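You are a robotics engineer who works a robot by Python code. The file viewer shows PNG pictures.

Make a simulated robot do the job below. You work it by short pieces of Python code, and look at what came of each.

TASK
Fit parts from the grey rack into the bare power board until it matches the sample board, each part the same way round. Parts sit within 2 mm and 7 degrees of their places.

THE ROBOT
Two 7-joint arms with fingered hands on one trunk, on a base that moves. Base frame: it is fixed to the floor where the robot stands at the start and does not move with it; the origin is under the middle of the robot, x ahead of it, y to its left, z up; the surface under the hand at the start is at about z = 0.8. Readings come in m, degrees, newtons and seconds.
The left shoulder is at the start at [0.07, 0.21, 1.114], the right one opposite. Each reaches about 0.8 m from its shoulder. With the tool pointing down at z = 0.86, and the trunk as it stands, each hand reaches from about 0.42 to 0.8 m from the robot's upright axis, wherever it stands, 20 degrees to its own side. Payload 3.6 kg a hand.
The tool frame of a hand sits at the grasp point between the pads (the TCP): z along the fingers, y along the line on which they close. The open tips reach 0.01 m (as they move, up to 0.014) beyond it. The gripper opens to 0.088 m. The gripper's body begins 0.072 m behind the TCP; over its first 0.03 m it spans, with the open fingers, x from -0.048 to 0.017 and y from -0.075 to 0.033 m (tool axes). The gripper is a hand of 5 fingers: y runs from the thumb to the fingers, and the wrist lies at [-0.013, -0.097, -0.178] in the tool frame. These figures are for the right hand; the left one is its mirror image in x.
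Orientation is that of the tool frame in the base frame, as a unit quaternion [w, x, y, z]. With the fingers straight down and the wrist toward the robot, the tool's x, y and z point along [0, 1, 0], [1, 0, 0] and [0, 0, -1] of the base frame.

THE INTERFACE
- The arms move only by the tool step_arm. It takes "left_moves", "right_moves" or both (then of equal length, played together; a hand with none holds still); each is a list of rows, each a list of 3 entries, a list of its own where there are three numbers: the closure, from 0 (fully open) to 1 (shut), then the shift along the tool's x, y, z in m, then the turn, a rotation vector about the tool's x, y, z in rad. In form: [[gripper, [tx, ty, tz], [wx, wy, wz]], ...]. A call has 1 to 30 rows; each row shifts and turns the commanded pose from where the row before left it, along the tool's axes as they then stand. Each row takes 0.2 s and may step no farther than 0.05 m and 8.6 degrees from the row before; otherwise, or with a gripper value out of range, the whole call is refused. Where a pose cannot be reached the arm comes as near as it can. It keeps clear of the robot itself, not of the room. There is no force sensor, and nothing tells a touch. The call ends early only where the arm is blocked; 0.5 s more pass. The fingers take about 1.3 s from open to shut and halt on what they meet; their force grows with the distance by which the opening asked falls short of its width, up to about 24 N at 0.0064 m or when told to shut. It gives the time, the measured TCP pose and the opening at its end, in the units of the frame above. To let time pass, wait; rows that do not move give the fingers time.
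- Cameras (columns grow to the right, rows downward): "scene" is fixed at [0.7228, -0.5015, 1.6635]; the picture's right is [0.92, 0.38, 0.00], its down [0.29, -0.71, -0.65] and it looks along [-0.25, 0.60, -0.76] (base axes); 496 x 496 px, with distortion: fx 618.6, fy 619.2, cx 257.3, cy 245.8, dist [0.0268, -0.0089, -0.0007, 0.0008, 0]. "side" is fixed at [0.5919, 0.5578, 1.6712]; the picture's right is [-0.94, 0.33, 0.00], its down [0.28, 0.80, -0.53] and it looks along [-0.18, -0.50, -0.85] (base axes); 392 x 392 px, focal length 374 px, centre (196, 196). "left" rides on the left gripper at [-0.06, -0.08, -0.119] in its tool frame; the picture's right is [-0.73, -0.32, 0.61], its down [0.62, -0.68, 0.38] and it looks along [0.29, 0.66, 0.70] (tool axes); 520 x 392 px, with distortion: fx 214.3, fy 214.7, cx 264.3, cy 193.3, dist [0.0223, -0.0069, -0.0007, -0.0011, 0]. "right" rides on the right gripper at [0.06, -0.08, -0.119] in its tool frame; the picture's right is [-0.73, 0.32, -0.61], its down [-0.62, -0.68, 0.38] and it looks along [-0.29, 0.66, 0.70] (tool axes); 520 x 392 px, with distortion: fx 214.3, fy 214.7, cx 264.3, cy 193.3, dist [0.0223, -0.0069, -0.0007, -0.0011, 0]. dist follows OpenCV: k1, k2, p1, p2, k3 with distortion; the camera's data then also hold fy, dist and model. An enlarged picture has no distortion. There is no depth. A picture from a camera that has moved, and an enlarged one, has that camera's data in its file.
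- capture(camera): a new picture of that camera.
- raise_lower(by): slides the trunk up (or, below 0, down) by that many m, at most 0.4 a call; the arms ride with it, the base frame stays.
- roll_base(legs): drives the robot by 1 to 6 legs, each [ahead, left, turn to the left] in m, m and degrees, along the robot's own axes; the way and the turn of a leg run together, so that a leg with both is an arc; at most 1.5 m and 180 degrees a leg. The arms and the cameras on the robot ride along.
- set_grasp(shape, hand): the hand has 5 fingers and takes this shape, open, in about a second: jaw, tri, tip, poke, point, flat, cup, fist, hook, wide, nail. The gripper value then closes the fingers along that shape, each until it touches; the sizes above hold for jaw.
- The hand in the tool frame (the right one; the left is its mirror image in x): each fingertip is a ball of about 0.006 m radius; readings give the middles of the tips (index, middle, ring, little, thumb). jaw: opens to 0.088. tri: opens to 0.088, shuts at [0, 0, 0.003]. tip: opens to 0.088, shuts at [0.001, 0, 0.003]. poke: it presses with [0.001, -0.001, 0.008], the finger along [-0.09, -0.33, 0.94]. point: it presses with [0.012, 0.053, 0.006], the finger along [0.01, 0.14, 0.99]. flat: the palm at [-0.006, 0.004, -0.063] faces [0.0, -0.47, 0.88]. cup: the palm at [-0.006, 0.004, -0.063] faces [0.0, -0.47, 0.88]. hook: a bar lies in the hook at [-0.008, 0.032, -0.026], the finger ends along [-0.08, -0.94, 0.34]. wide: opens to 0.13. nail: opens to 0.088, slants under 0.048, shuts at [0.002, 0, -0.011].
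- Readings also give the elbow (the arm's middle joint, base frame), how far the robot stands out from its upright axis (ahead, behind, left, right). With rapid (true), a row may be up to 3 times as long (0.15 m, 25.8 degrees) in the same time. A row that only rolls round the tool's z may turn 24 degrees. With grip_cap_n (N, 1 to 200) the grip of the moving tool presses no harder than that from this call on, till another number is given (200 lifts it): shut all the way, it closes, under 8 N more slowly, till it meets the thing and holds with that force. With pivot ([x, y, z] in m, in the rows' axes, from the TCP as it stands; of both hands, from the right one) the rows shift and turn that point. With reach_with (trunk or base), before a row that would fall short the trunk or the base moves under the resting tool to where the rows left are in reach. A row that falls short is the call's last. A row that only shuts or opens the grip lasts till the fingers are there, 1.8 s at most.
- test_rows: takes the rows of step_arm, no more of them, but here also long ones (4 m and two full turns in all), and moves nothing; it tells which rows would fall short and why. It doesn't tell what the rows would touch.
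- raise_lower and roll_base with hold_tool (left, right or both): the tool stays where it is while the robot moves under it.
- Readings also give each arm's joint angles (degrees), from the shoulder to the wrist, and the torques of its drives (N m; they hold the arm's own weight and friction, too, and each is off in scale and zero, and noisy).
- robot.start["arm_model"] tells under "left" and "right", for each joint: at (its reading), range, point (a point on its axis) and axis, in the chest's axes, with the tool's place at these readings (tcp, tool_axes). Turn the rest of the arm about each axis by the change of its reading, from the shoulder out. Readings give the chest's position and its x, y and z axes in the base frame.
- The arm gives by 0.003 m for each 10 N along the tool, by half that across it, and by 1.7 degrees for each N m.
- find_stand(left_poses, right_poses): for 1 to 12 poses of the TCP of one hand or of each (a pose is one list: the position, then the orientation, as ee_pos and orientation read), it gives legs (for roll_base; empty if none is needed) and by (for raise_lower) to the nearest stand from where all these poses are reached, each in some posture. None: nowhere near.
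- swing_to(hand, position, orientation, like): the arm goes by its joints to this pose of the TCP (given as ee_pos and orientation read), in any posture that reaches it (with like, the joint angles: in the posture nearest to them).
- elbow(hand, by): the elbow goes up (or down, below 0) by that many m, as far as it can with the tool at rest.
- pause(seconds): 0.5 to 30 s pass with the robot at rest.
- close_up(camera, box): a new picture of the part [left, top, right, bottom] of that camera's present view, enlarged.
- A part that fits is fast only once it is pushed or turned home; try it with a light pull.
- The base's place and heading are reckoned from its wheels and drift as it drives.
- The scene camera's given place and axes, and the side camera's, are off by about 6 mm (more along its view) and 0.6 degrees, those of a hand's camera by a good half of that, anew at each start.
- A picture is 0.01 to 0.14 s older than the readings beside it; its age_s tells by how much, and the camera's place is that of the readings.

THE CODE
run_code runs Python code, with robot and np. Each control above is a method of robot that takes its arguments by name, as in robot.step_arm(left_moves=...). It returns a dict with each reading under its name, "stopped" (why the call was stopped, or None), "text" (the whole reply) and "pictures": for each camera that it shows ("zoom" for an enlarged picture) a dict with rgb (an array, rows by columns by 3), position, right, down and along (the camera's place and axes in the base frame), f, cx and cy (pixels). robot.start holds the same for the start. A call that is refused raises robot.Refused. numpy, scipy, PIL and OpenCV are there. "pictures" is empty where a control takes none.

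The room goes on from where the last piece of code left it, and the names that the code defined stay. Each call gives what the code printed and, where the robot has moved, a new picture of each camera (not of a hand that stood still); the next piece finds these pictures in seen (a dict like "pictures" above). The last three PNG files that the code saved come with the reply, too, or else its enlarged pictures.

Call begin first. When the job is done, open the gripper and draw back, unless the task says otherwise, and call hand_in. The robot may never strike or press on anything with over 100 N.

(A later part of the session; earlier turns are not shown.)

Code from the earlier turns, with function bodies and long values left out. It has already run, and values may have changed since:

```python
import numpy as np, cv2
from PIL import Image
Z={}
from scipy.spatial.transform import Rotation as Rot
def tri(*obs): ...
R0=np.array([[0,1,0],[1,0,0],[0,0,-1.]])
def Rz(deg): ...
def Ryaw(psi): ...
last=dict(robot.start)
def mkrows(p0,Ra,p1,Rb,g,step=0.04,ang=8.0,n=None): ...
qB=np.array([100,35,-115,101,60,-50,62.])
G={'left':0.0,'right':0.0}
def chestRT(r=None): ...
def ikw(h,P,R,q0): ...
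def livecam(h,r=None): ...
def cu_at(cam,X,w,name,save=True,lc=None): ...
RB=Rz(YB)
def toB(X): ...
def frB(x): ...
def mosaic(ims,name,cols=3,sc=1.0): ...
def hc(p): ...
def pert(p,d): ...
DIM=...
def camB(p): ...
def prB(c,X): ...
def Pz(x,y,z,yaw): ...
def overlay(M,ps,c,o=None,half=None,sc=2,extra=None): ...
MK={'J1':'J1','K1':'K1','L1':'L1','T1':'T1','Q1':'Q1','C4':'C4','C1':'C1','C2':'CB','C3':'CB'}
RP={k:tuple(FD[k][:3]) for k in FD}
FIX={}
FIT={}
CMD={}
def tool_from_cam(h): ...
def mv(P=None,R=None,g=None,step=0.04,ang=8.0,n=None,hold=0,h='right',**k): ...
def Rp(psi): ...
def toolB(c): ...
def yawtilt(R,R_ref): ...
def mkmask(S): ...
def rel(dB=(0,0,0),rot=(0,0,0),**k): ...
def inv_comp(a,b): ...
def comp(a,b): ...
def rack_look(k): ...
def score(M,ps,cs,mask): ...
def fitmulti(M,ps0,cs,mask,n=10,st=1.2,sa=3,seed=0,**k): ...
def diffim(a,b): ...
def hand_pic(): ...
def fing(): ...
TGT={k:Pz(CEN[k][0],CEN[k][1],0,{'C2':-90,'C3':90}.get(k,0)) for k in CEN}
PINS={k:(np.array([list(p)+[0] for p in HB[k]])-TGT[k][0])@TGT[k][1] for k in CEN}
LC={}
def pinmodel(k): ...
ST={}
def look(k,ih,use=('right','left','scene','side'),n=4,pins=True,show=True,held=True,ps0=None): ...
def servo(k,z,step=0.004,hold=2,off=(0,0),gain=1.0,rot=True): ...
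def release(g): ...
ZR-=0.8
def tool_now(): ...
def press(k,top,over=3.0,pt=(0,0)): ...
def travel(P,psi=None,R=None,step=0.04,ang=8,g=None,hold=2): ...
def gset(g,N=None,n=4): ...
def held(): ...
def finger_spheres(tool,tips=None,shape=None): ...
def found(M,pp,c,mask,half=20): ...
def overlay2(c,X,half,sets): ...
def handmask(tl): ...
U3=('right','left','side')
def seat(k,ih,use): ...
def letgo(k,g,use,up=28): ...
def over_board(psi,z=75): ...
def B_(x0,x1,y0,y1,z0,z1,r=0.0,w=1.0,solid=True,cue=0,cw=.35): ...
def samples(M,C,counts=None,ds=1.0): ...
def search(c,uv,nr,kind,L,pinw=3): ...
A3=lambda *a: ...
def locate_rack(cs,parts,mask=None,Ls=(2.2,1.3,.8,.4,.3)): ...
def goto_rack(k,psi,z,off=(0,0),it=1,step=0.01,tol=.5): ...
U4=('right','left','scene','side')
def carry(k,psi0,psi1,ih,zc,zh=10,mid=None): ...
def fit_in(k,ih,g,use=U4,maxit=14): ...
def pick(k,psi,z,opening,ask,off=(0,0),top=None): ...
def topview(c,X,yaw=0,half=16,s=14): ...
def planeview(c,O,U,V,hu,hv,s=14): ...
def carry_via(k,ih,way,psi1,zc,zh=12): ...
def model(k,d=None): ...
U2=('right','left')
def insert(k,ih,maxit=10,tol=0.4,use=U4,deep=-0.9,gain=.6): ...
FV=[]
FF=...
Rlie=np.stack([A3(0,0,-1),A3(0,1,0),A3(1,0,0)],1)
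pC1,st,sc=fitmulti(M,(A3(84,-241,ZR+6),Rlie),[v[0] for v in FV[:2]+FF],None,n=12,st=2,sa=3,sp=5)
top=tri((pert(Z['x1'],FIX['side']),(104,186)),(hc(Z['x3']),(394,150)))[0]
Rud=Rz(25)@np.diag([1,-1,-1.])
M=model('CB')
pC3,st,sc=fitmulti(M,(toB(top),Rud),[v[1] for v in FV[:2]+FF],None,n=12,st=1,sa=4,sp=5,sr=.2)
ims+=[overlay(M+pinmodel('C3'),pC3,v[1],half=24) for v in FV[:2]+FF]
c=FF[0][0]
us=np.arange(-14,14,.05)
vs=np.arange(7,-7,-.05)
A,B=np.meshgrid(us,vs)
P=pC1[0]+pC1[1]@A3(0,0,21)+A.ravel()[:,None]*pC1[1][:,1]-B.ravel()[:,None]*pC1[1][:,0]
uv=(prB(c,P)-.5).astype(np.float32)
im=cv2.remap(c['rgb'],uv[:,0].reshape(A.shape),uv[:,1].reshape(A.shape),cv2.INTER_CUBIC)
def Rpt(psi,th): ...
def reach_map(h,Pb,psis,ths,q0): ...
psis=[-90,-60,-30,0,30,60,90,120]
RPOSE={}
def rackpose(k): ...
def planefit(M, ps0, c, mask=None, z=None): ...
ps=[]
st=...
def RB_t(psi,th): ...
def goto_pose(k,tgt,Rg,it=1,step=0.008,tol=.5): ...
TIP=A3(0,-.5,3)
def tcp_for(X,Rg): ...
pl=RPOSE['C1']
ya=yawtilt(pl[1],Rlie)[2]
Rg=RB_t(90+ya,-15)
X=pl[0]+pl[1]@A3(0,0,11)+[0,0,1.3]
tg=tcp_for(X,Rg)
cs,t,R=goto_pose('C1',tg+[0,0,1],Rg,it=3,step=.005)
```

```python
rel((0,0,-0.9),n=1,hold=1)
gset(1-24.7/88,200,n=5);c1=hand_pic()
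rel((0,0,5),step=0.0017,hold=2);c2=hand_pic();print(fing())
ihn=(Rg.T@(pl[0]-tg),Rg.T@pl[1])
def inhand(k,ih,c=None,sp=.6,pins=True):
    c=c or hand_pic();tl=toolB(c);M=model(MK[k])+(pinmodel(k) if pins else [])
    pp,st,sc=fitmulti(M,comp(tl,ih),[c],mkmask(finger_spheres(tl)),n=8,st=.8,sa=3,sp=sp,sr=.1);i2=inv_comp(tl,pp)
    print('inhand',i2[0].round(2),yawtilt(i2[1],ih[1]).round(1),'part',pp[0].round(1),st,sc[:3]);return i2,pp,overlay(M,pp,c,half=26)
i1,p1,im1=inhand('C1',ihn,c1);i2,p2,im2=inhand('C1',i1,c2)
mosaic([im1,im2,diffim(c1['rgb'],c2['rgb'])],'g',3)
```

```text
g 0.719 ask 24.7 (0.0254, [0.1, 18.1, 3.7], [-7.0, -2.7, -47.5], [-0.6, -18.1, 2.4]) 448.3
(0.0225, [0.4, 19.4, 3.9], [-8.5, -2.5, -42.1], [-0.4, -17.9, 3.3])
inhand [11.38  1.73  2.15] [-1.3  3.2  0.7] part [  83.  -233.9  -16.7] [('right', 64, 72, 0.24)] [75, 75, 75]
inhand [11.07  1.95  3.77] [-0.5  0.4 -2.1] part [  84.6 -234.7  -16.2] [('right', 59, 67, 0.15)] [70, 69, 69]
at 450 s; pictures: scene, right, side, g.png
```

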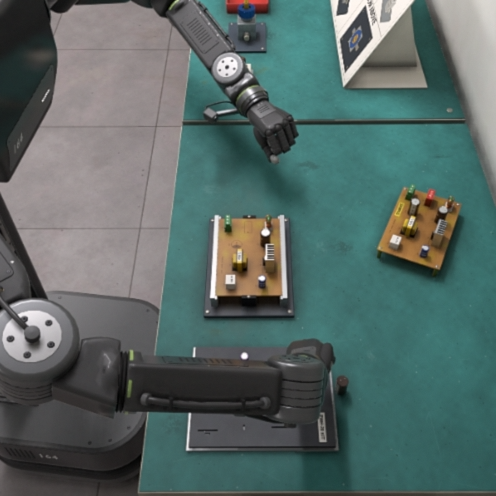

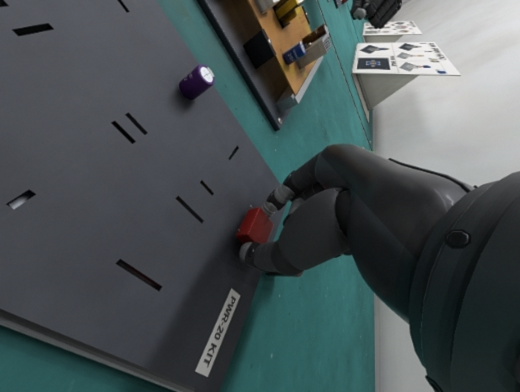

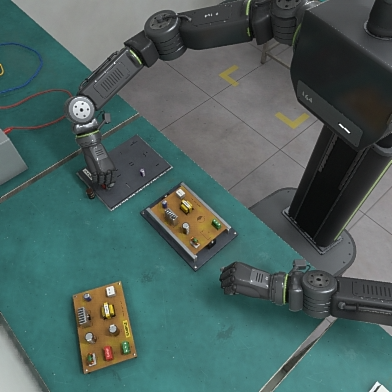

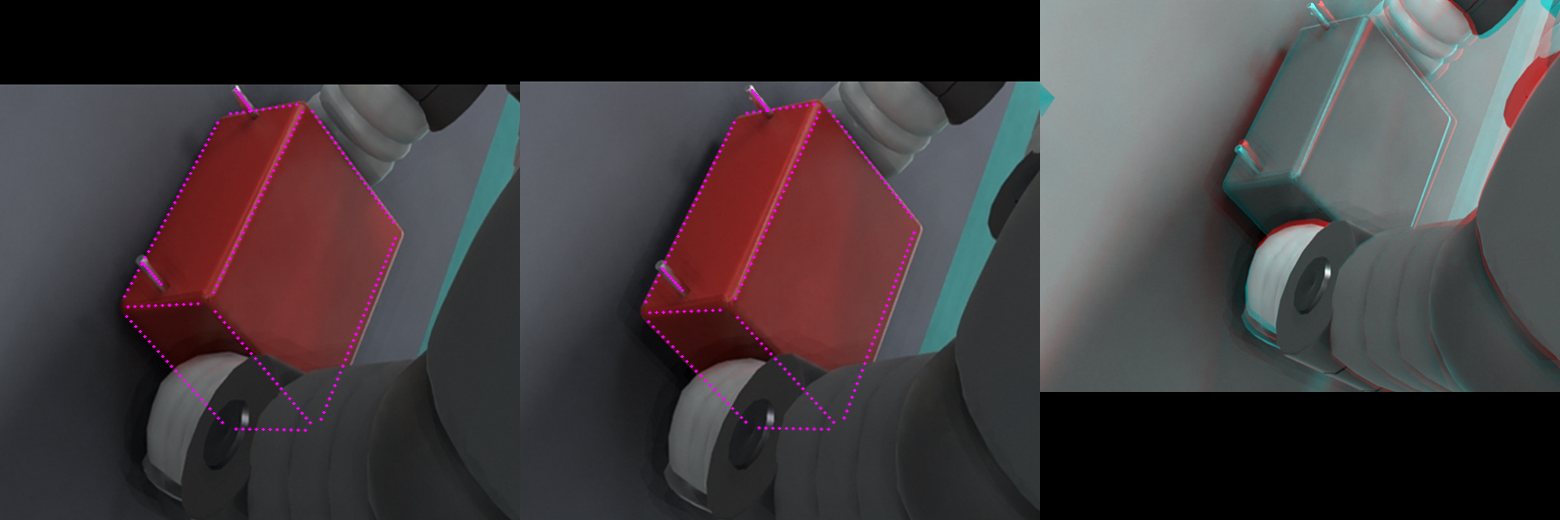

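```python
z_lift=9
rel((0,0,4),step=0.002,hold=1);c3=hand_pic()
Rg2=RB_t(0,-15);X2=A3(20,-255,X[2]+z_lift);tg2=tcp_for(X2,Rg2)
b=toB(CMD['right'][0]);dz=b[2]-(tg[2]+z_lift)
travel(frB(tg2+[0,0,dz]),R=RB@Rg2,step=.01,ang=5);held();print(fing())
c4=hand_pic();i4,p4,im4=inhand('C1',ihn,c4,sp=.3)
sc_=camB(pert(cu_at('scene',frB(X2),83,'t',False,LC['scene']),FIX['scene']))
mosaic([im4,diffim(c3['rgb'],c4['rgb']),sc_['rgb']],'g',3)
```

```text
(0.0224, [0.4, 19.4, 3.9], [-6.8, -2.8, -39.8], [-0.4, -17.9, 3.3])
inhand [11.99  0.64  2.01] [ 0.6  2.2 -0.6] part [  20.  -242.3   -8.4] [('right', 62, 74, 0.24)] [76, 75, 73]
at 455 s; pictures: scene, right, side, g.png
```

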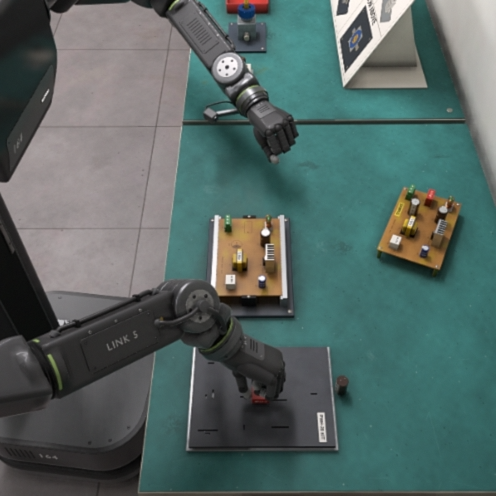

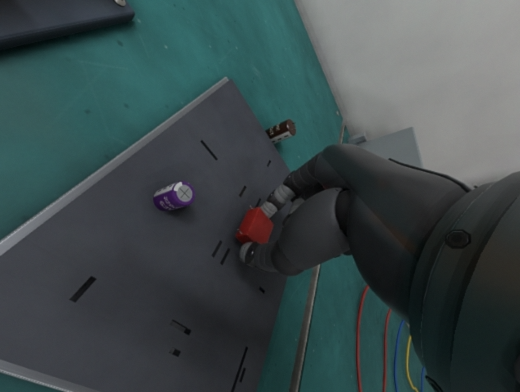

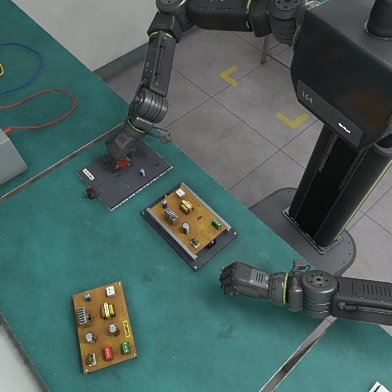

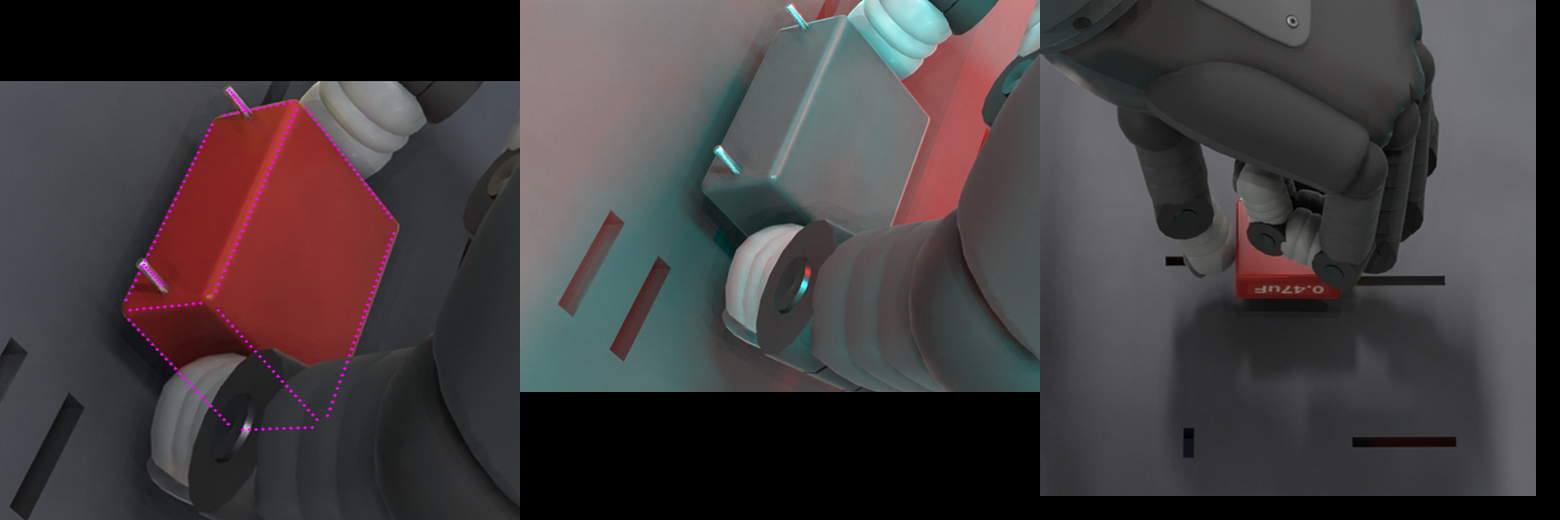

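```python
rel((0,0,-8.3),step=0.002,hold=2);release(1-38/88)
rel((0,0,30),step=0.008,hold=2)
Rl2=Rz(-90)@Rlie;ps=[];lcc=hc(livecam('right'));Xc=A3(20,-254,-15)
for c in(camB(hc(cu_at('right',frB(Xc),87,'t',False,lcc))),camB(pert(cu_at('scene',frB(Xc),83,'t',False,LC['scene']),FIX['scene']))):
    p,dd,st=planefit(model('C1')+pinmodel('C1'),(A3(20,-243,ZR+6),Rl2),c,handmask(toolB(camB(lcc))));ps.append(p);print(p[0],yawtilt(p[1],Rl2)[2].round(2),round(dd,2),st)
RPOSE['C1']=pl=ps[0];ya=yawtilt(pl[1],Rl2)[2]
Rg=RB_t(ya,46);X=pl[0]+pl[1]@A3(0,0,12.5)+[0,0,1.0];tg=tcp_for(X,Rg)
travel(frB(tg+[0,0,45]),R=RB@Rg,ang=6);print(last['right_joint angles'],toB(last['right_elbow']))
cs,t,R=goto_pose('C1',tg+[0,0,20],Rg)
mosaic([overlay(model('C1'),pl,cs[0],half=26),cu_at('scene',frB(X),120,'t',False,LC['scene'])['rgb'],cu_at('side',frB(X),90,'t',False,LC['side'])['rgb']],'g',3);print(fing())
```

```text
(0.0391, [0.2, 25.5, 4.3], [-6.8, -2.8, -39.8], [-0.1, -25.4, 2.3])
[  19.243  -242.1698  -15.5   ] -0.12 0.43 [('right', 103, 115, 0.28)]
[  19.799  -242.4322  -15.5   ] 0.6 6.87 [('scene', 74, 85, 0.36)]
[46.4, 71.7, -66.6, 85.4, 136.8, -36.4, -16.3] [-353.7262 -386.8893  247.7729]
err [ 1.19  0.84 -0.65] [-0.15  0.11 -0.52] (45, 45) [-0.2  1.7  0.2]
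(0.0382, [0.3, 25.4, 4.1], [-6.8, -2.8, -39.8], [-0.1, -25.4, 2.3])
at 466 s; pictures: scene, right, side, g.png
```

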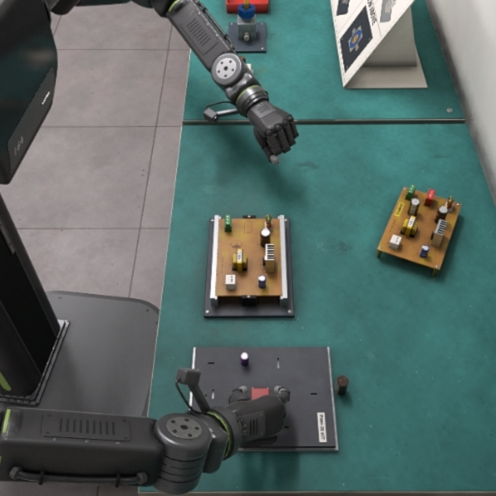

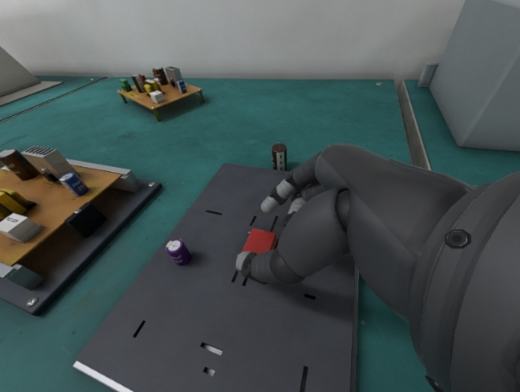

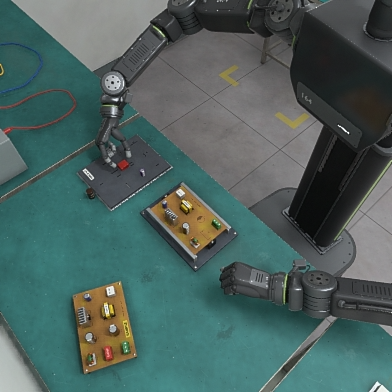

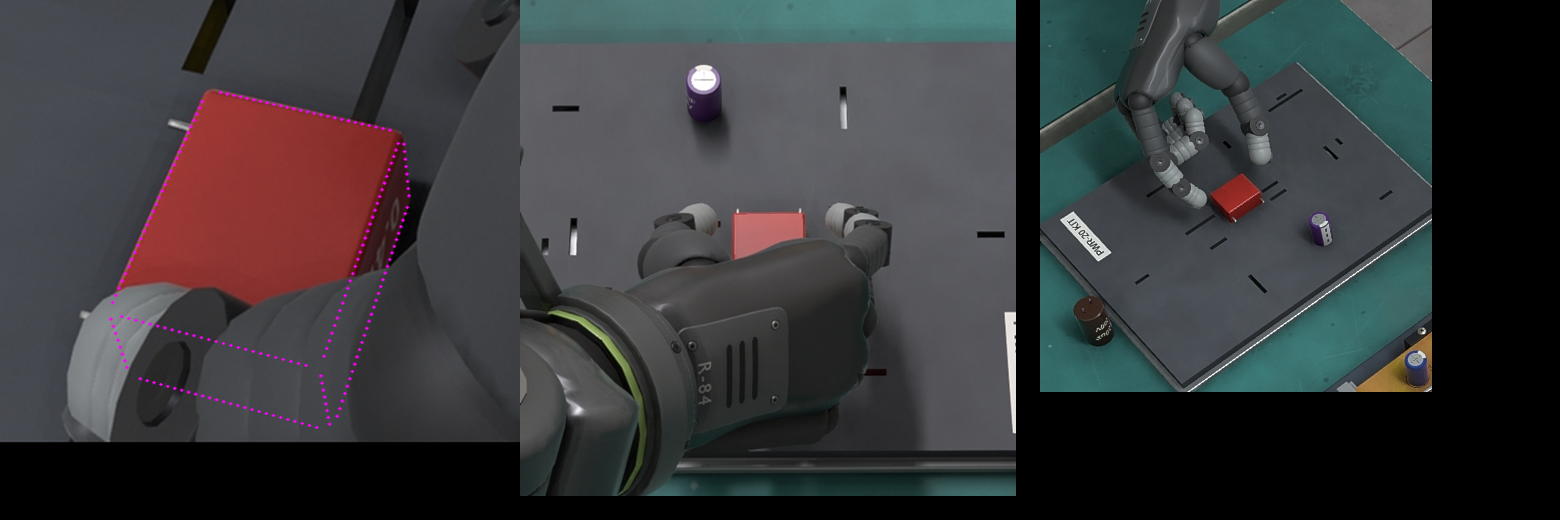

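```python
goto_pose('C1',tg+[0,0,6],Rg,step=.005);cs,t,R=goto_pose('C1',tg+[0,0,.3],Rg,it=3,step=.003)
print('tips above rack',(np.array(last['right_fingertips'])*1000@R.T+t)[:,2]-ZR)
ihn=inv_comp((t,R),pl)
s0=cu_at('side',frB(X),65,'t',False,LC['side'])['rgb']
gset(1-24.6/88,200,n=5);c1=hand_pic()
rel((0,0,6),step=0.002,hold=2);c2=hand_pic();print(fing())
i1,p1,im1=inhand('C1',ihn,c1,sp=.3);i2,p2,im2=inhand('C1',i1,c2,sp=.3)
mosaic([im1,im2,diffim(c1['rgb'],c2['rgb']),s0,cu_at('side',frB(X),65,'t',False,LC['side'])['rgb']],'g',3)
```

```text
err [-2.05 -0.43  1.45] [-0.29  0.64 -0.52] (161, 209) [0.8 0.8 0.5]
err [-0.72 -0.84  1.33] [-0.26  1.15 -0.28] (172, 213) [0.6 1.1 3.6]
err [-0.72 -0.53  0.98] [-0.29  0.23  0.2 ] (177, 210) [0.4 0.3 3.2]
err [0.18 0.14 0.76] [-0.26  0.22  0.26] (181, 214) [1.1 1.2 3.4]
tips above rack [ 7.4034 33.0647 27.5859 25.4075  9.7085]
g 0.72 ask 24.6 (0.0239, [0.5, 15.4, 3.2], [-6.7, -2.5, -43.8], [1.0, -19.5, 2.4]) 472.4
(0.021, [-0.5, 16.0, 4.1], [-7.1, -4.1, -42.7], [0.0, -19.9, 2.7])
inhand [ 7.61 -1.23 12.72] [0.5 0.9 0.1] part [  20.  -243.2  -16.7] [('right', 57, 66, 0.21)] [68, 67, 67]
inhand [ 6.54 -1.96 13.23] [ 0.7 -2.7 -1.5] part [  19.1 -242.   -12.1] [('right', 59, 68, 0.19)] [67, 67, 66]
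at 474 s; pictures: scene, right, side, g.png
```

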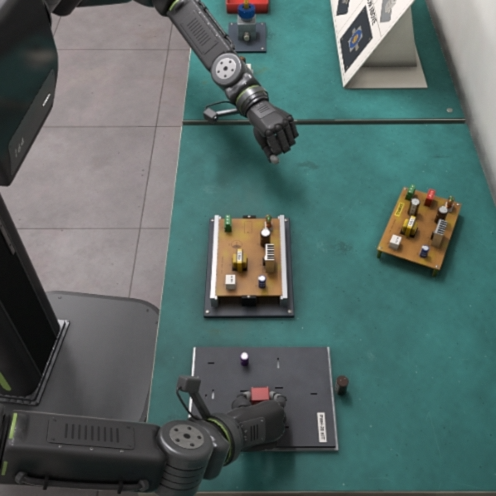

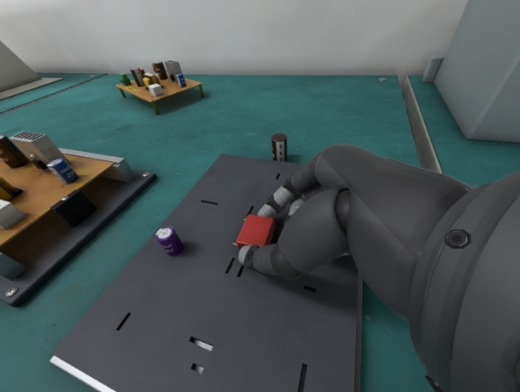

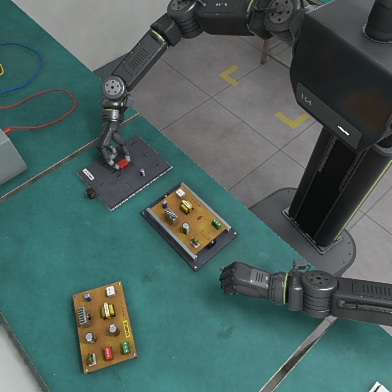

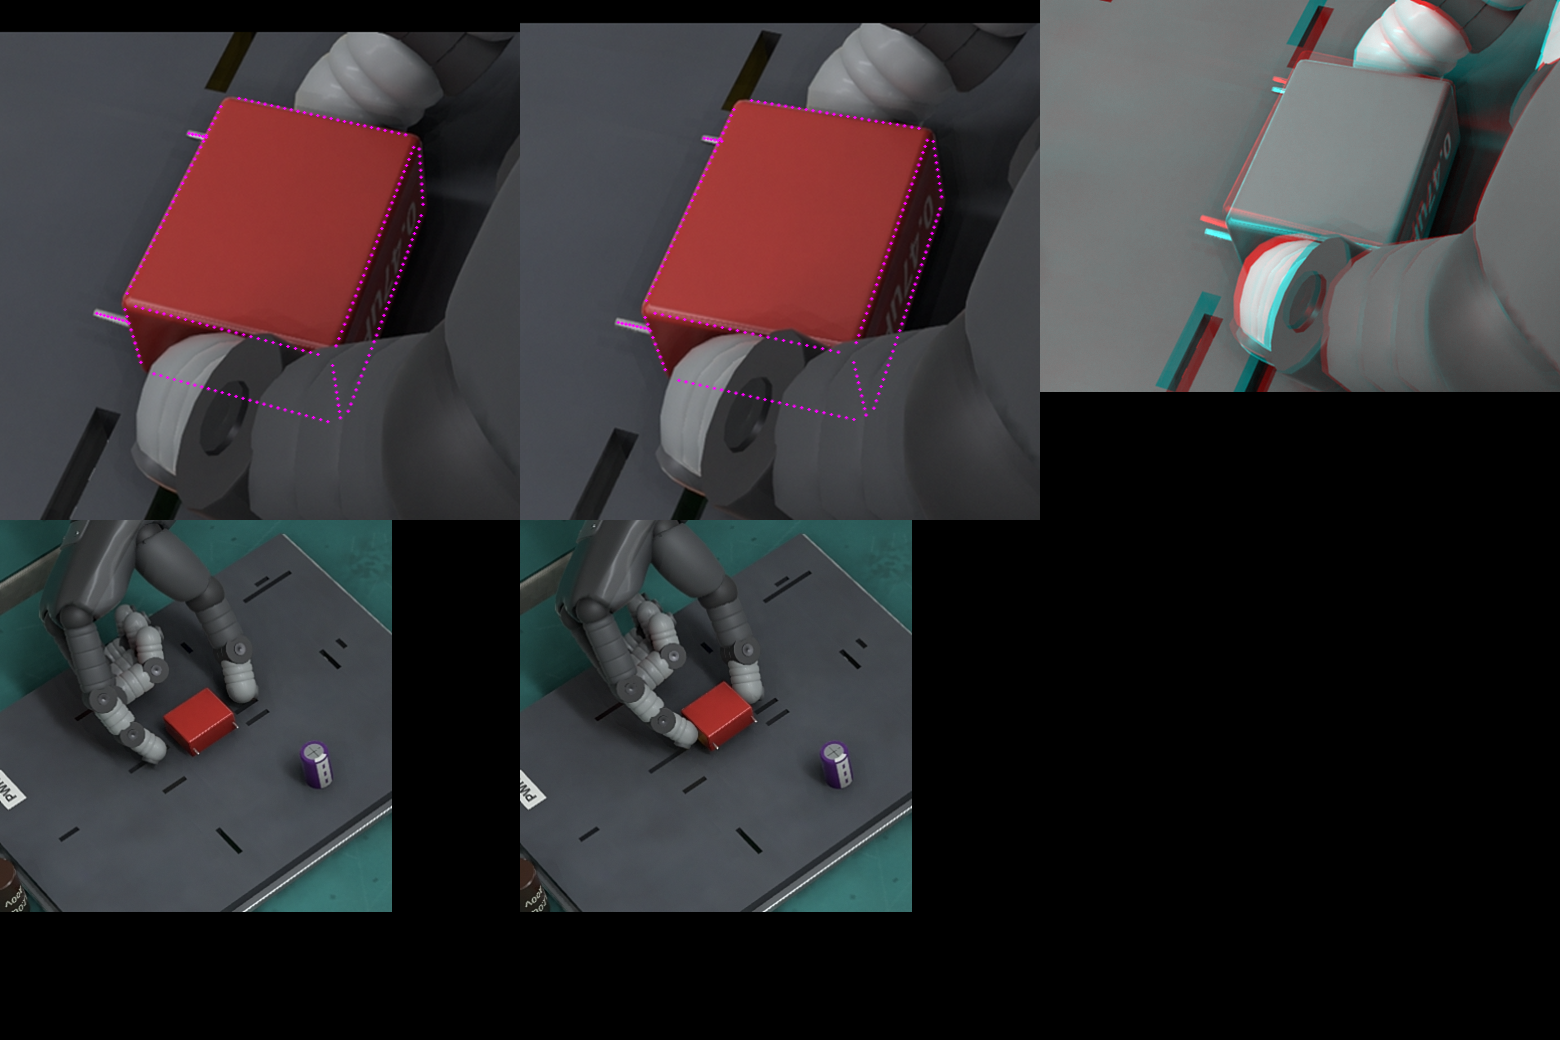

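```python
INRACK={'C3'};ih=i2
rel((0,0,25),step=0.006)
travel(frB([25,-235,35]),R=Rpt(20,0),step=.01,ang=5,hold=0);held()
travel(frB([20,-200,52]),R=Rpt(55,-25),step=.01,ang=5,hold=1);held();print(fing(),last['right_joint angles'])
c3=hand_pic();i3,p3,im3=inhand('C1',ih,c3,sp=.3);mosaic([im3,diffim(c2['rgb'],c3['rgb'])],'g',2)
print(robot.test_rows(right_moves=mkrows(*CMD['right'],frB([0,68,55]),Rpt(90,-44),G['right']))['text'])
```

```text
(0.0211, [-0.5, 16.0, 4.1], [-7.2, -3.9, -41.6], [0.0, -19.9, 2.7]) [64.5, 71.8, -79.4, 115.4, 65.1, -38.5, -20.4]
inhand [ 6.49 -1.82 13.91] [ 1.2 -0.1  0.5] part [  16.9 -200.9   35.1] [('right', 59, 64, 0.14)] [66, 65, 65]
every row is in reach
right fingertips at the last pose, as now bent (base frame): [[0.425, 0.193, 0.882], [0.409, 0.165, 0.919], [0.415, 0.165, 0.933], [0.418, 0.166, 0.945], [0.438, 0.16, 0.883]]
at 481 s; pictures: scene, right, side, g.png
```

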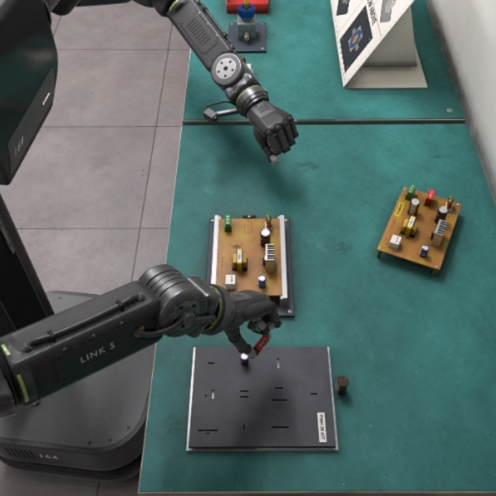

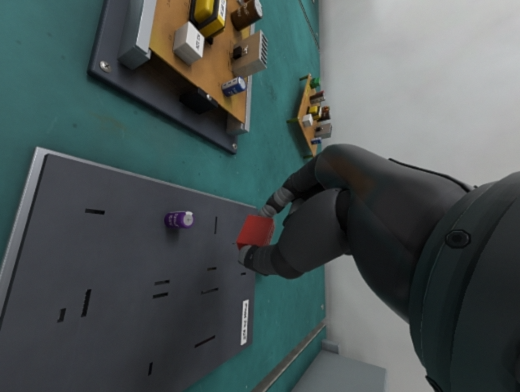

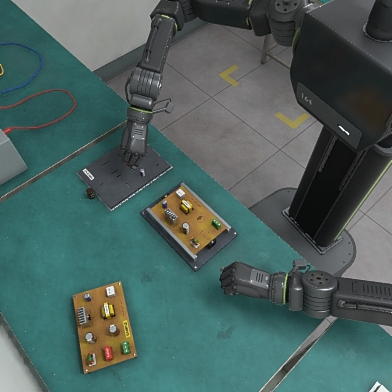

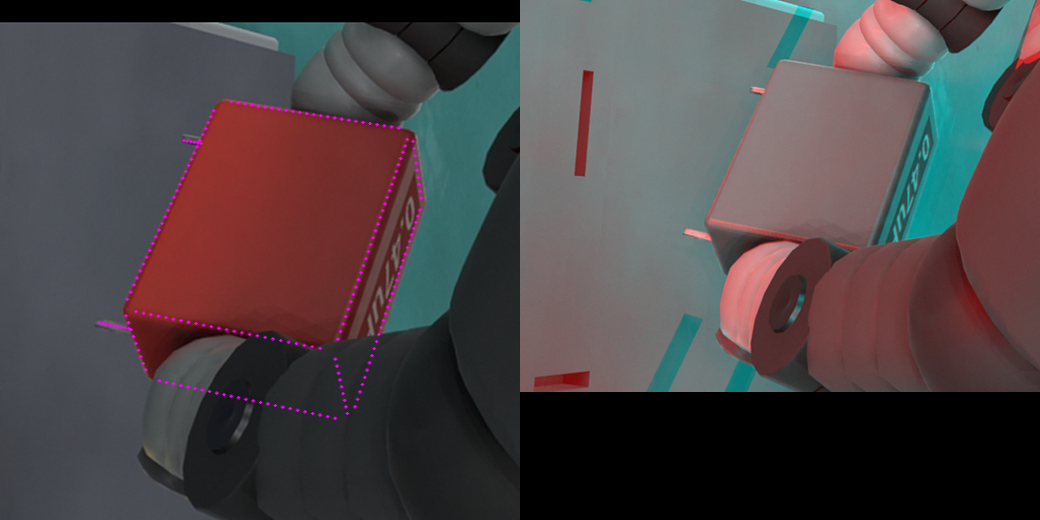

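```python
ih=i3
Rf=TGT['C1'][1]@ih[1].T;print(Rot.from_matrix(Ryaw(90).T@Rf).as_rotvec(degrees=True))
tf=TGT['C1'][0]+[0,0,42]-Rf@ih[0]
travel(frB([8,-120,tf[2]]),R=RB@Rf,step=.012,ang=5,hold=0);held()
travel(frB(tf),R=RB@Rf,step=.013,ang=5,hold=1);held()
rel((0,0,-24),step=.006,hold=2);ST['cur']='C1';PL=4.0;print(fing(),last['right_joint angles'])
ih=look('C1',ih,n=10);print(ih[0])
```

```text
[ -2.3682 -42.3434   0.1115]
(0.0211, [-0.5, 16.0, 4.1], [-7.2, -3.9, -41.6], [0.0, -19.9, 2.7]) [52.0, 40.6, -77.3, 123.1, 34.0, -43.5, -23.6]
C1 pos [-1.94  1.74 17.44] rot [0.51 2.32 0.25] tips [-2.1   1.77 13.45] max 2.15 gap 0.0211 t 487.5
    [('right', 60, 63, 0.24), ('left', 38, 49, 0.38), ('scene', 47, 66, 0.78), ('side', 76, 78, 0.36)] [218, 218, 218, 218, 218, 218, 218, 218, 218, 218] {'right': ((200, 0.05), [1.0, -0.7, 0.3]), 'left': ((212, 0.04), [-0.2, 0.4, -1.1])}
[ 7.2016 -2.1864 13.1161]
at 488 s; pictures: scene, right, side, g.png
```

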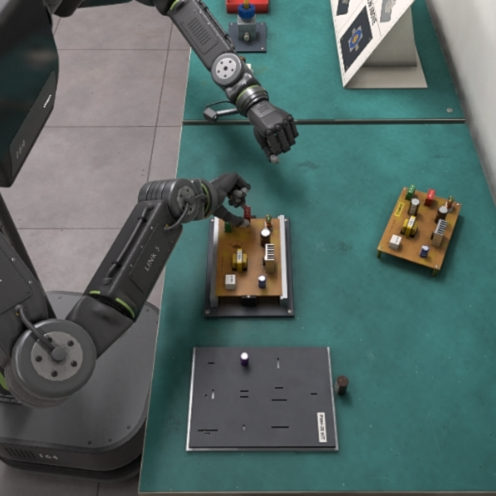

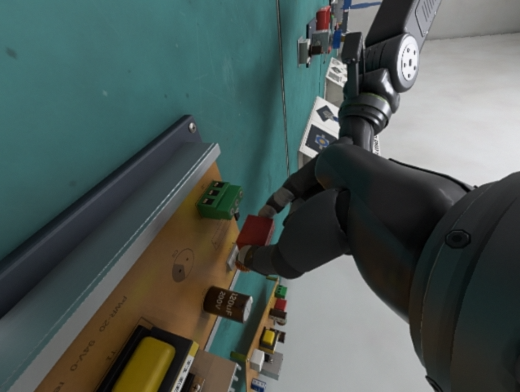

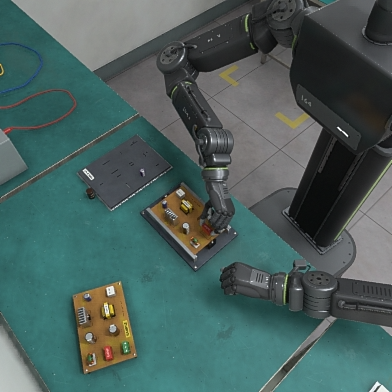

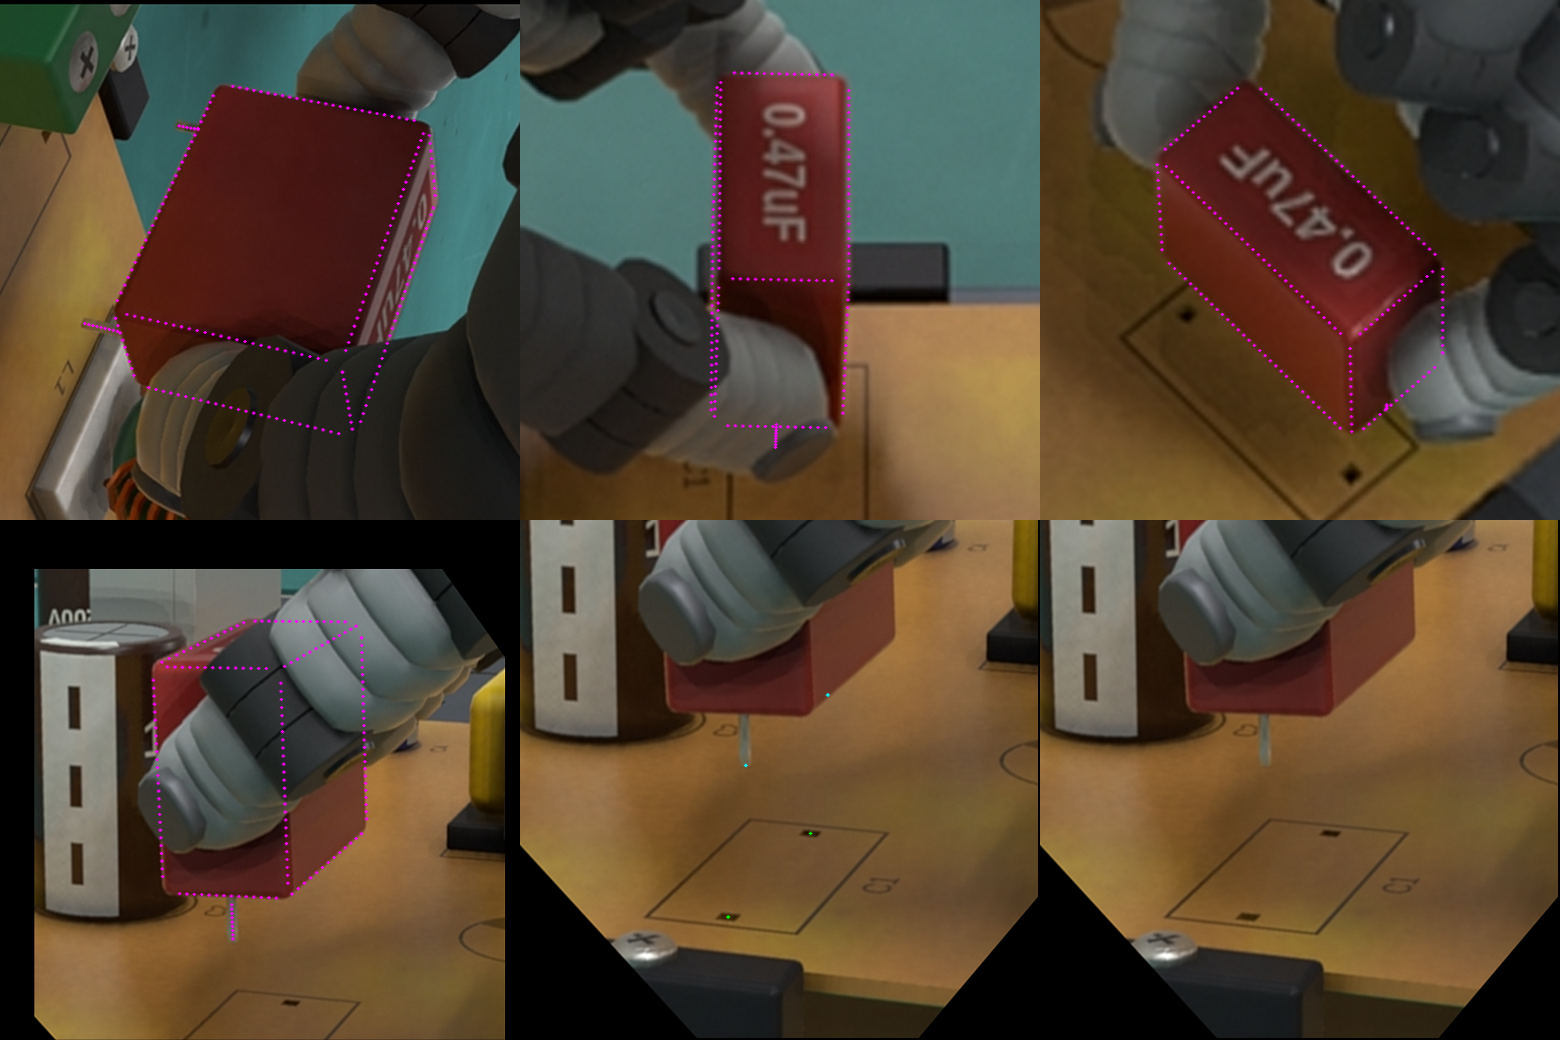

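```python
ih,ok=fit_in('C1',ih,1-34/88);print(ok)
```

```text
C1 pos [7.45 0.6  2.49] rot [-1.45 -0.65 -2.12] tips [ 7.5  0.5 -1.5] max 7.91 gap 0.0211 t 489.4
entered
C1 pos [6.68 1.16 0.17] rot [ -5.98  -5.8  -11.56] tips [ 7.04  0.7  -3.79] max 9.35 gap 0.0211 t 490.1
(0.0322, [0.4, 22.7, 4.4], [-7.5, -3.6, -40.5], [0.1, -24.1, 2.4])
C1 pos [ 1.58  1.38 -0.62] rot [ 1.8  -9.8  -0.43] tips [ 2.26  1.5  -4.56] max 2.31 gap 0.0322 t 491.7
C1 pos [ 1.48 -0.1  -2.31] rot [ -4.31 -16.54   2.36] tips [ 2.63 -0.38 -6.13] max 2.96 gap 0.0322 t 493.0
    [('right', 2, 3, 0.29), ('left', 4, 9, 1.2), ('scene', 20, 37, 0.96), ('side', 45, 53, 0.12)] [60, 50, 46] {'right': ((120, 0.04), [0.7, 0.2, 0.3]), 'left': ((77, 0.08), [-0.2, 0.4, -1.3])}
True
at 493 s; pictures: scene, right, side, g.png
```

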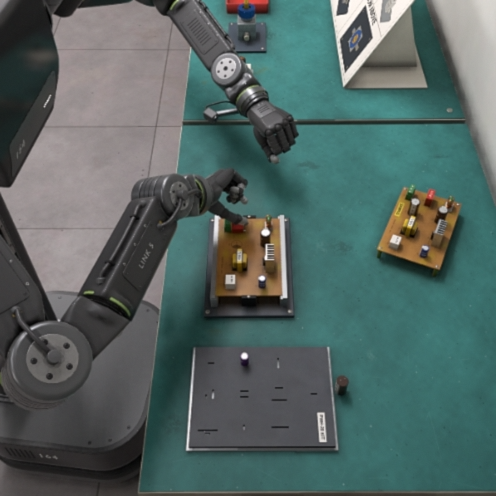

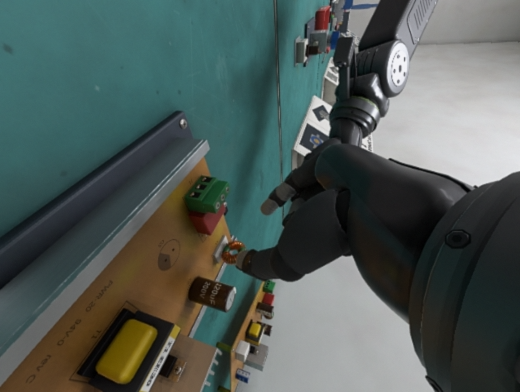

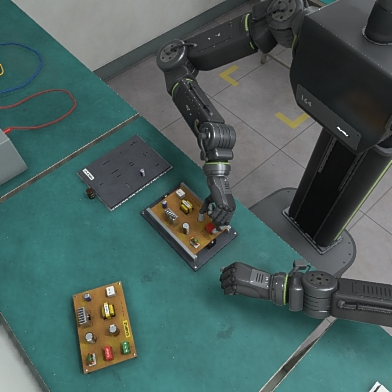

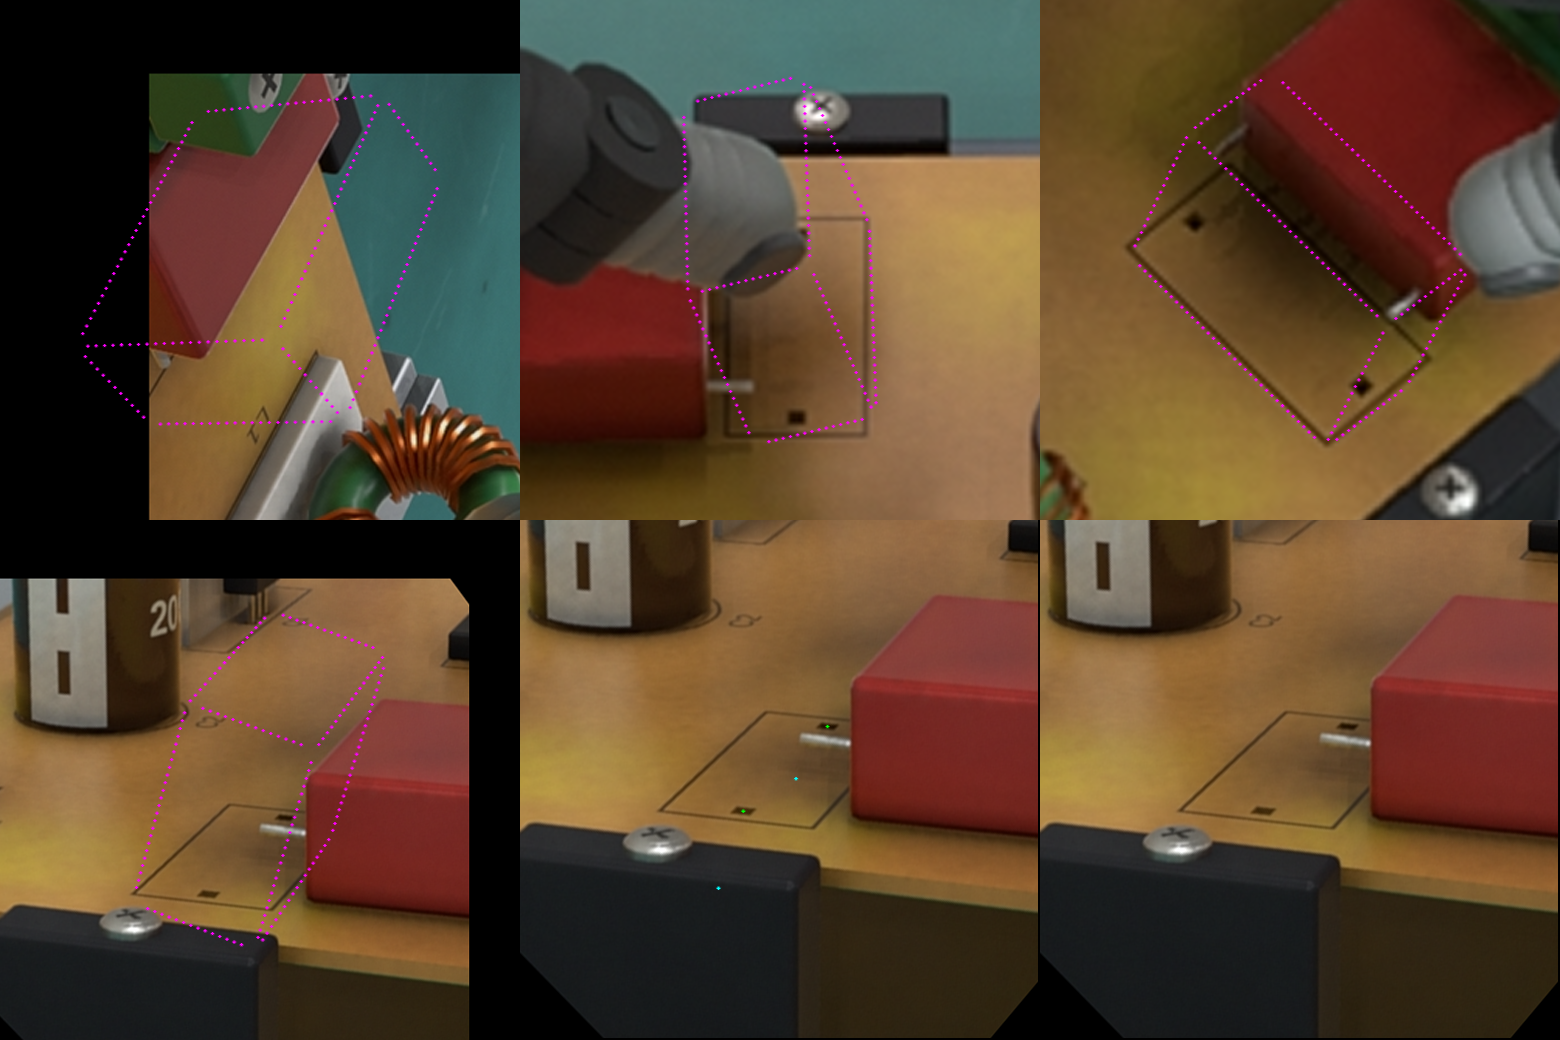

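```python
import time
FIT.pop('C1',None)
names=['mv','rel','travel','over_board','do','move','gset','release','fing','held','tcp_for','cu','cu_at','livecam','hc','pert','camB','toolB','tool_now','board_cams','hand_pic','inhand','planefit','fitmulti','model','pinmodel','overlay','upright','mosaic','diffim','handmask','rackpose','rack_look','goto_rack','goto_pose','pick','look','servo','insert','seat','letgo','fit_in','carry','carry_via','evalL','reach_map','ikw','test','tool_from_cam','Rp','Rpt','Ryaw','RB_t','toB','frB']
```

```text
mv (P=None, R=None, g=None, step=0.04, ang=8.0, n=None, hold=0, h='right', **k)
rel (dB=(0, 0, 0), rot=(0, 0, 0), **k)
travel (P, psi=None, R=None, step=0.04, ang=8, g=None, hold=2)
over_board (psi, z=75)
do (fn, **k)
move (h, P=None, R=None, g=None, step=0.04, ang=8.0, n=None, hold=0, **k)
gset (g, N=None, n=4)
release (g)
fing ()
held ()
tcp_for (X, Rg)
cu (cam, box, name, save=True)
cu_at (cam, X, w, name, save=True, lc=None)
livecam (h, r=None)
hc (p)
pert (p, d)
camB (p)
toolB (c)
tool_now ()
board_cams (X, use=('right', 'left', 'scene', 'side'), occ=())
hand_pic ()
inhand (k, ih, c=None, sp=0.6, pins=True)
planefit (M, ps0, c, mask=None, z=None)
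fitmulti (M, ps0, cs, mask, n=10, st=1.2, sa=3, seed=0, **k)
model (k, d=None)
pinmodel (k)
overlay (M, ps, c, o=None, half=None, sc=2, extra=None)
upright (c, X, half=(26, 20), s=12)
mosaic (ims, name, cols=3, sc=1.0)
diffim (a, b)
handmask (tl)
rackpose (k)
rack_look (k)
goto_rack (k, psi, z, off=(0, 0), it=1, step=0.01, tol=0.5)
goto_pose (k, tgt, Rg, it=1, step=0.008, tol=0.5)
pick (k, psi, z, opening, ask, off=(0, 0), top=None)
servo (k, z, step=0.004, hold=2, off=(0, 0), gain=1.0, rot=True)
insert (k, ih, maxit=10, tol=0.4, use=('right', 'left', 'scene', 'side'), deep=-0.9, gain=0.6)
seat (k, ih, use)
letgo (k, g, use, up=28)
fit_in (k, ih, g, use=('right', 'left', 'scene', 'side'), maxit=14)
carry (k, psi0, psi1, ih, zc, zh=10, mid=None)
carry_via (k, ih, way, psi1, zc, zh=12)
evalL (Cb, psi, ax, ay)
reach_map (h, Pb, psis, ths, q0)
ikw (h, P, R, q0)
test (h, P, R)
tool_from_cam (h)
Rp (psi)
Rpt (psi, th)
Ryaw (psi)
RB_t (psi, th)
toB (X)
frB (x)
at 493 s; pictures: none, as the robot has not moved
```

```python
print(DIM,MK,RP,PINS['C1'],PINS['C3'],TIP,R0,PL,U2,U3,U4)
print({k:(v[0].round(1),yawtilt(v[1],np.eye(3)).round(1)) for k,v in TGT.items()})
```

```text
{'C1': {'a': 6.0209226385445795, 'b': 12.992758087990968, 'h': 21.098401782072266, 'r': 1.0517554078004552}, 'K1': {'a': 7.695908042006232, 'b': 9.474941843076532, 'h': 15.61246719663221, 'r': 0.5100177389071238}, 'J1': {'a': 5.968877747074677, 'b': 11.458365543785998, 'h1': 13.22146671419553, 'a2': 4.283108844636941, 'h': 21.098423024928408, 'hs': 20.8, 'rs': 2.2307848120975216}, 'T1': {'a': 12.909405980717624, 'b': 12.943063298714803, 'h0': 3.2519670909926077, 'ca': 5.338054215508332, 'cb': 14.831763633139579, 'z0': 2.0281229180207543, 'h': 25.024005605016182, 'ta': 3.7312027345275633, 'ba': 12.165568298604418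, 'bb': 10.948187344663513, 'bz0': 4.515746291359401, 'bz1': 20.01918893905268, 'br': 5.0984382952799585, 'la': 10.061189419133633}, 'L1': {'a': 7.035334832727599, 'b': 10.979420838649839, 'h0': 2.887558442382944}, 'Q1': {'x0': -6, 'x1': -3.3088047790552104, 'x2': 7.870284151120849, 'b': 16.97991275670636, 'h': 34.87681533970818, 't': 0.8114922479664328}, 'CB': {'R': 8.991765641217516, 'h': 30.95898817076408, 'rd': 6.938947558259357, 'r': 1.0, 'al': 28.6}, 'C4': {'R': 6.520510748434553, 'h': 20.955525455612378, 'rd': 4.485530352258731, 'r': 0.9190112751117121, 'al': 28.6}} {'J1': 'J1', 'K1': 'K1', 'L1': 'L1', 'T1': 'T1', 'Q1': 'Q1', 'C4': 'C4', 'C1': 'C1', 'C2': 'CB', 'C3': 'CB'} {'C1': (np.float64(47.206642616197044), np.float64(-298.03175883877657), np.float64(90.21114545624242)), 'K1': (np.float64(-56.55429262381729), np.float64(-246.25305565706805), np.float64(180.1022200053566)), 'J1': (np.float64(46.853261368878556), np.float64(-194.25513142028834), np.float64(179.87254114333237)), 'C2': (np.float64(-56.617628782466106), np.float64(-194.40203970834446), np.float64(0.04729519465325832)), 'T1': (np.float64(47.18673579085326), np.float64(-246.11758901351803), np.float64(90.10634194115664)), 'L1': (np.float64(-4.707102704123195), np.float64(-246.202793451843), np.float64(90.04168065866381)), 'Q1': (np.float64(-56.524261922066266), np.float64(-298.1186537363791), np.float64(90.16546212439886)), 'C4': (np.float64(-4.660908610351989), np.float64(-298.0986667521395), np.float64(90.02376531390841)), 'C3': (np.float64(99.05395501481502), np.float64(-246.124681731261), np.float64(180.09431689734856))} [[  0.    11.25   0.  ]
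 [  0.   -11.25   0.  ]] [[ 3.75  0.    0.  ]
 [-3.75 -0.    0.  ]] [ 0.  -0.5  3. ] [[ 0.  1.  0.]
 [ 1.  0.  0.]
 [ 0.  0. -1.]] 4.0 ('right', 'left') ('right', 'left', 'side') ('right', 'left', 'scene', 'side')
{'J1': (array([-36.,  68.,   0.]), array([0., 0., 0.])), 'C1': (array([ 0., 68.,  0.]), array([0., 0., 0.])), 'L1': (array([37., 68.,  0.]), array([0., 0., 0.])), 'C3': (array([-20.,  28.,   0.]), array([ 0.,  0., 90.])), 'C2': (array([30., 28.,  0.]), array([  0.,   0., -90.])), 'T1': (array([-14., -18.,   0.]), array([0., 0., 0.])), 'Q1': (array([ 36., -18.,   0.]), array([0., 0., 0.])), 'K1': (array([-28., -60.,   0.]), array([0., 0., 0.])), 'C4': (array([ 24., -62.,   0.]), array([0., 0., 0.]))}
at 493 s; pictures: none, as the robot has not moved
```

```python
print(last['text'][:2500])
a=livecam('scene');b=livecam('side')
mosaic([cv2.resize(a['rgb'],(900,900)),cv2.resize(b['rgb'],(900,900))],'a',2)
X=frB([-15,68,8])
i1=cu_at('scene',X,83,'s1',False,LC['scene']);i2=cu_at('side',X,65,'s2',False,LC['side'])
mosaic([i1['rgb'],i2['rgb']],'b',2)
i3=cu_at('left',X,87,'s3',False,hc(livecam('left')));i4=cu_at('right',X,174,'s4',False,hc(livecam('right')))
mosaic([i3['rgb'],i4['rgb']],'c',2)
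```

```text
time: 493.0
left_ee_pos: [0.4441, 0.3157, 0.8736]
left_orientation: [0.255, 0.851, 0.404, 0.216]
left_finger_gap: 0.0
left_shape: fist
left_fingertips: [[-0.0039, -0.0041, -0.0488], [0.0079, -0.0062, -0.0477], [0.0214, -0.0079, -0.0528], [0.0309, -0.0072, -0.0559], [-0.0169, 0.0147, -0.017]]
left_joint angles: [48.2, 64.4, -76.1, 112.8, 120.4, 1.1, -65.8]
left_joint torques: [9.63, 4.17, 3.78, 2.76, 0.09, 0.3, 0.12]
left_elbow: [0.048, 0.5583, 1.0455]
right_ee_pos: [0.4221, 0.1741, 0.8781]
right_orientation: [0.369, -0.182, 0.907, 0.088]
right_finger_gap: 0.0322
right_shape: tip
right_fingertips: [[0.0004, 0.0227, 0.0044], [-0.0075, -0.0036, -0.0405], [-0.0209, -0.0058, -0.0456], [-0.0301, -0.0069, -0.0522], [0.0001, -0.0241, 0.0024]]
right_joint angles: [51.9, 41.6, -76.3, 125.7, 31.9, -45.0, -23.3]
right_joint torques: [11.75, 1.61, 3.94, 2.93, -0.01, 0.49, 0.03]
right_elbow: [0.3507, -0.2583, 0.9987]
right joints allow a turn about the tool's z of: [110.0, -170.0]
trunk travel left (down, up): [-0.68, 0.26]
robot x, y, heading: [-0.0139, 0.0493, 15.5]
stands out: [0.536, 0.267, 0.545, 0.46]
chest position: [-0.0096, 0.053, 1.1451]
chest axes: [[0.9647, 0.2633, -0.0024], [-0.2633, 0.9647, -0.0005], [0.0021, 0.0011, 1.0]]
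at 493 s; pictures: a.png, b.png, c.png
```

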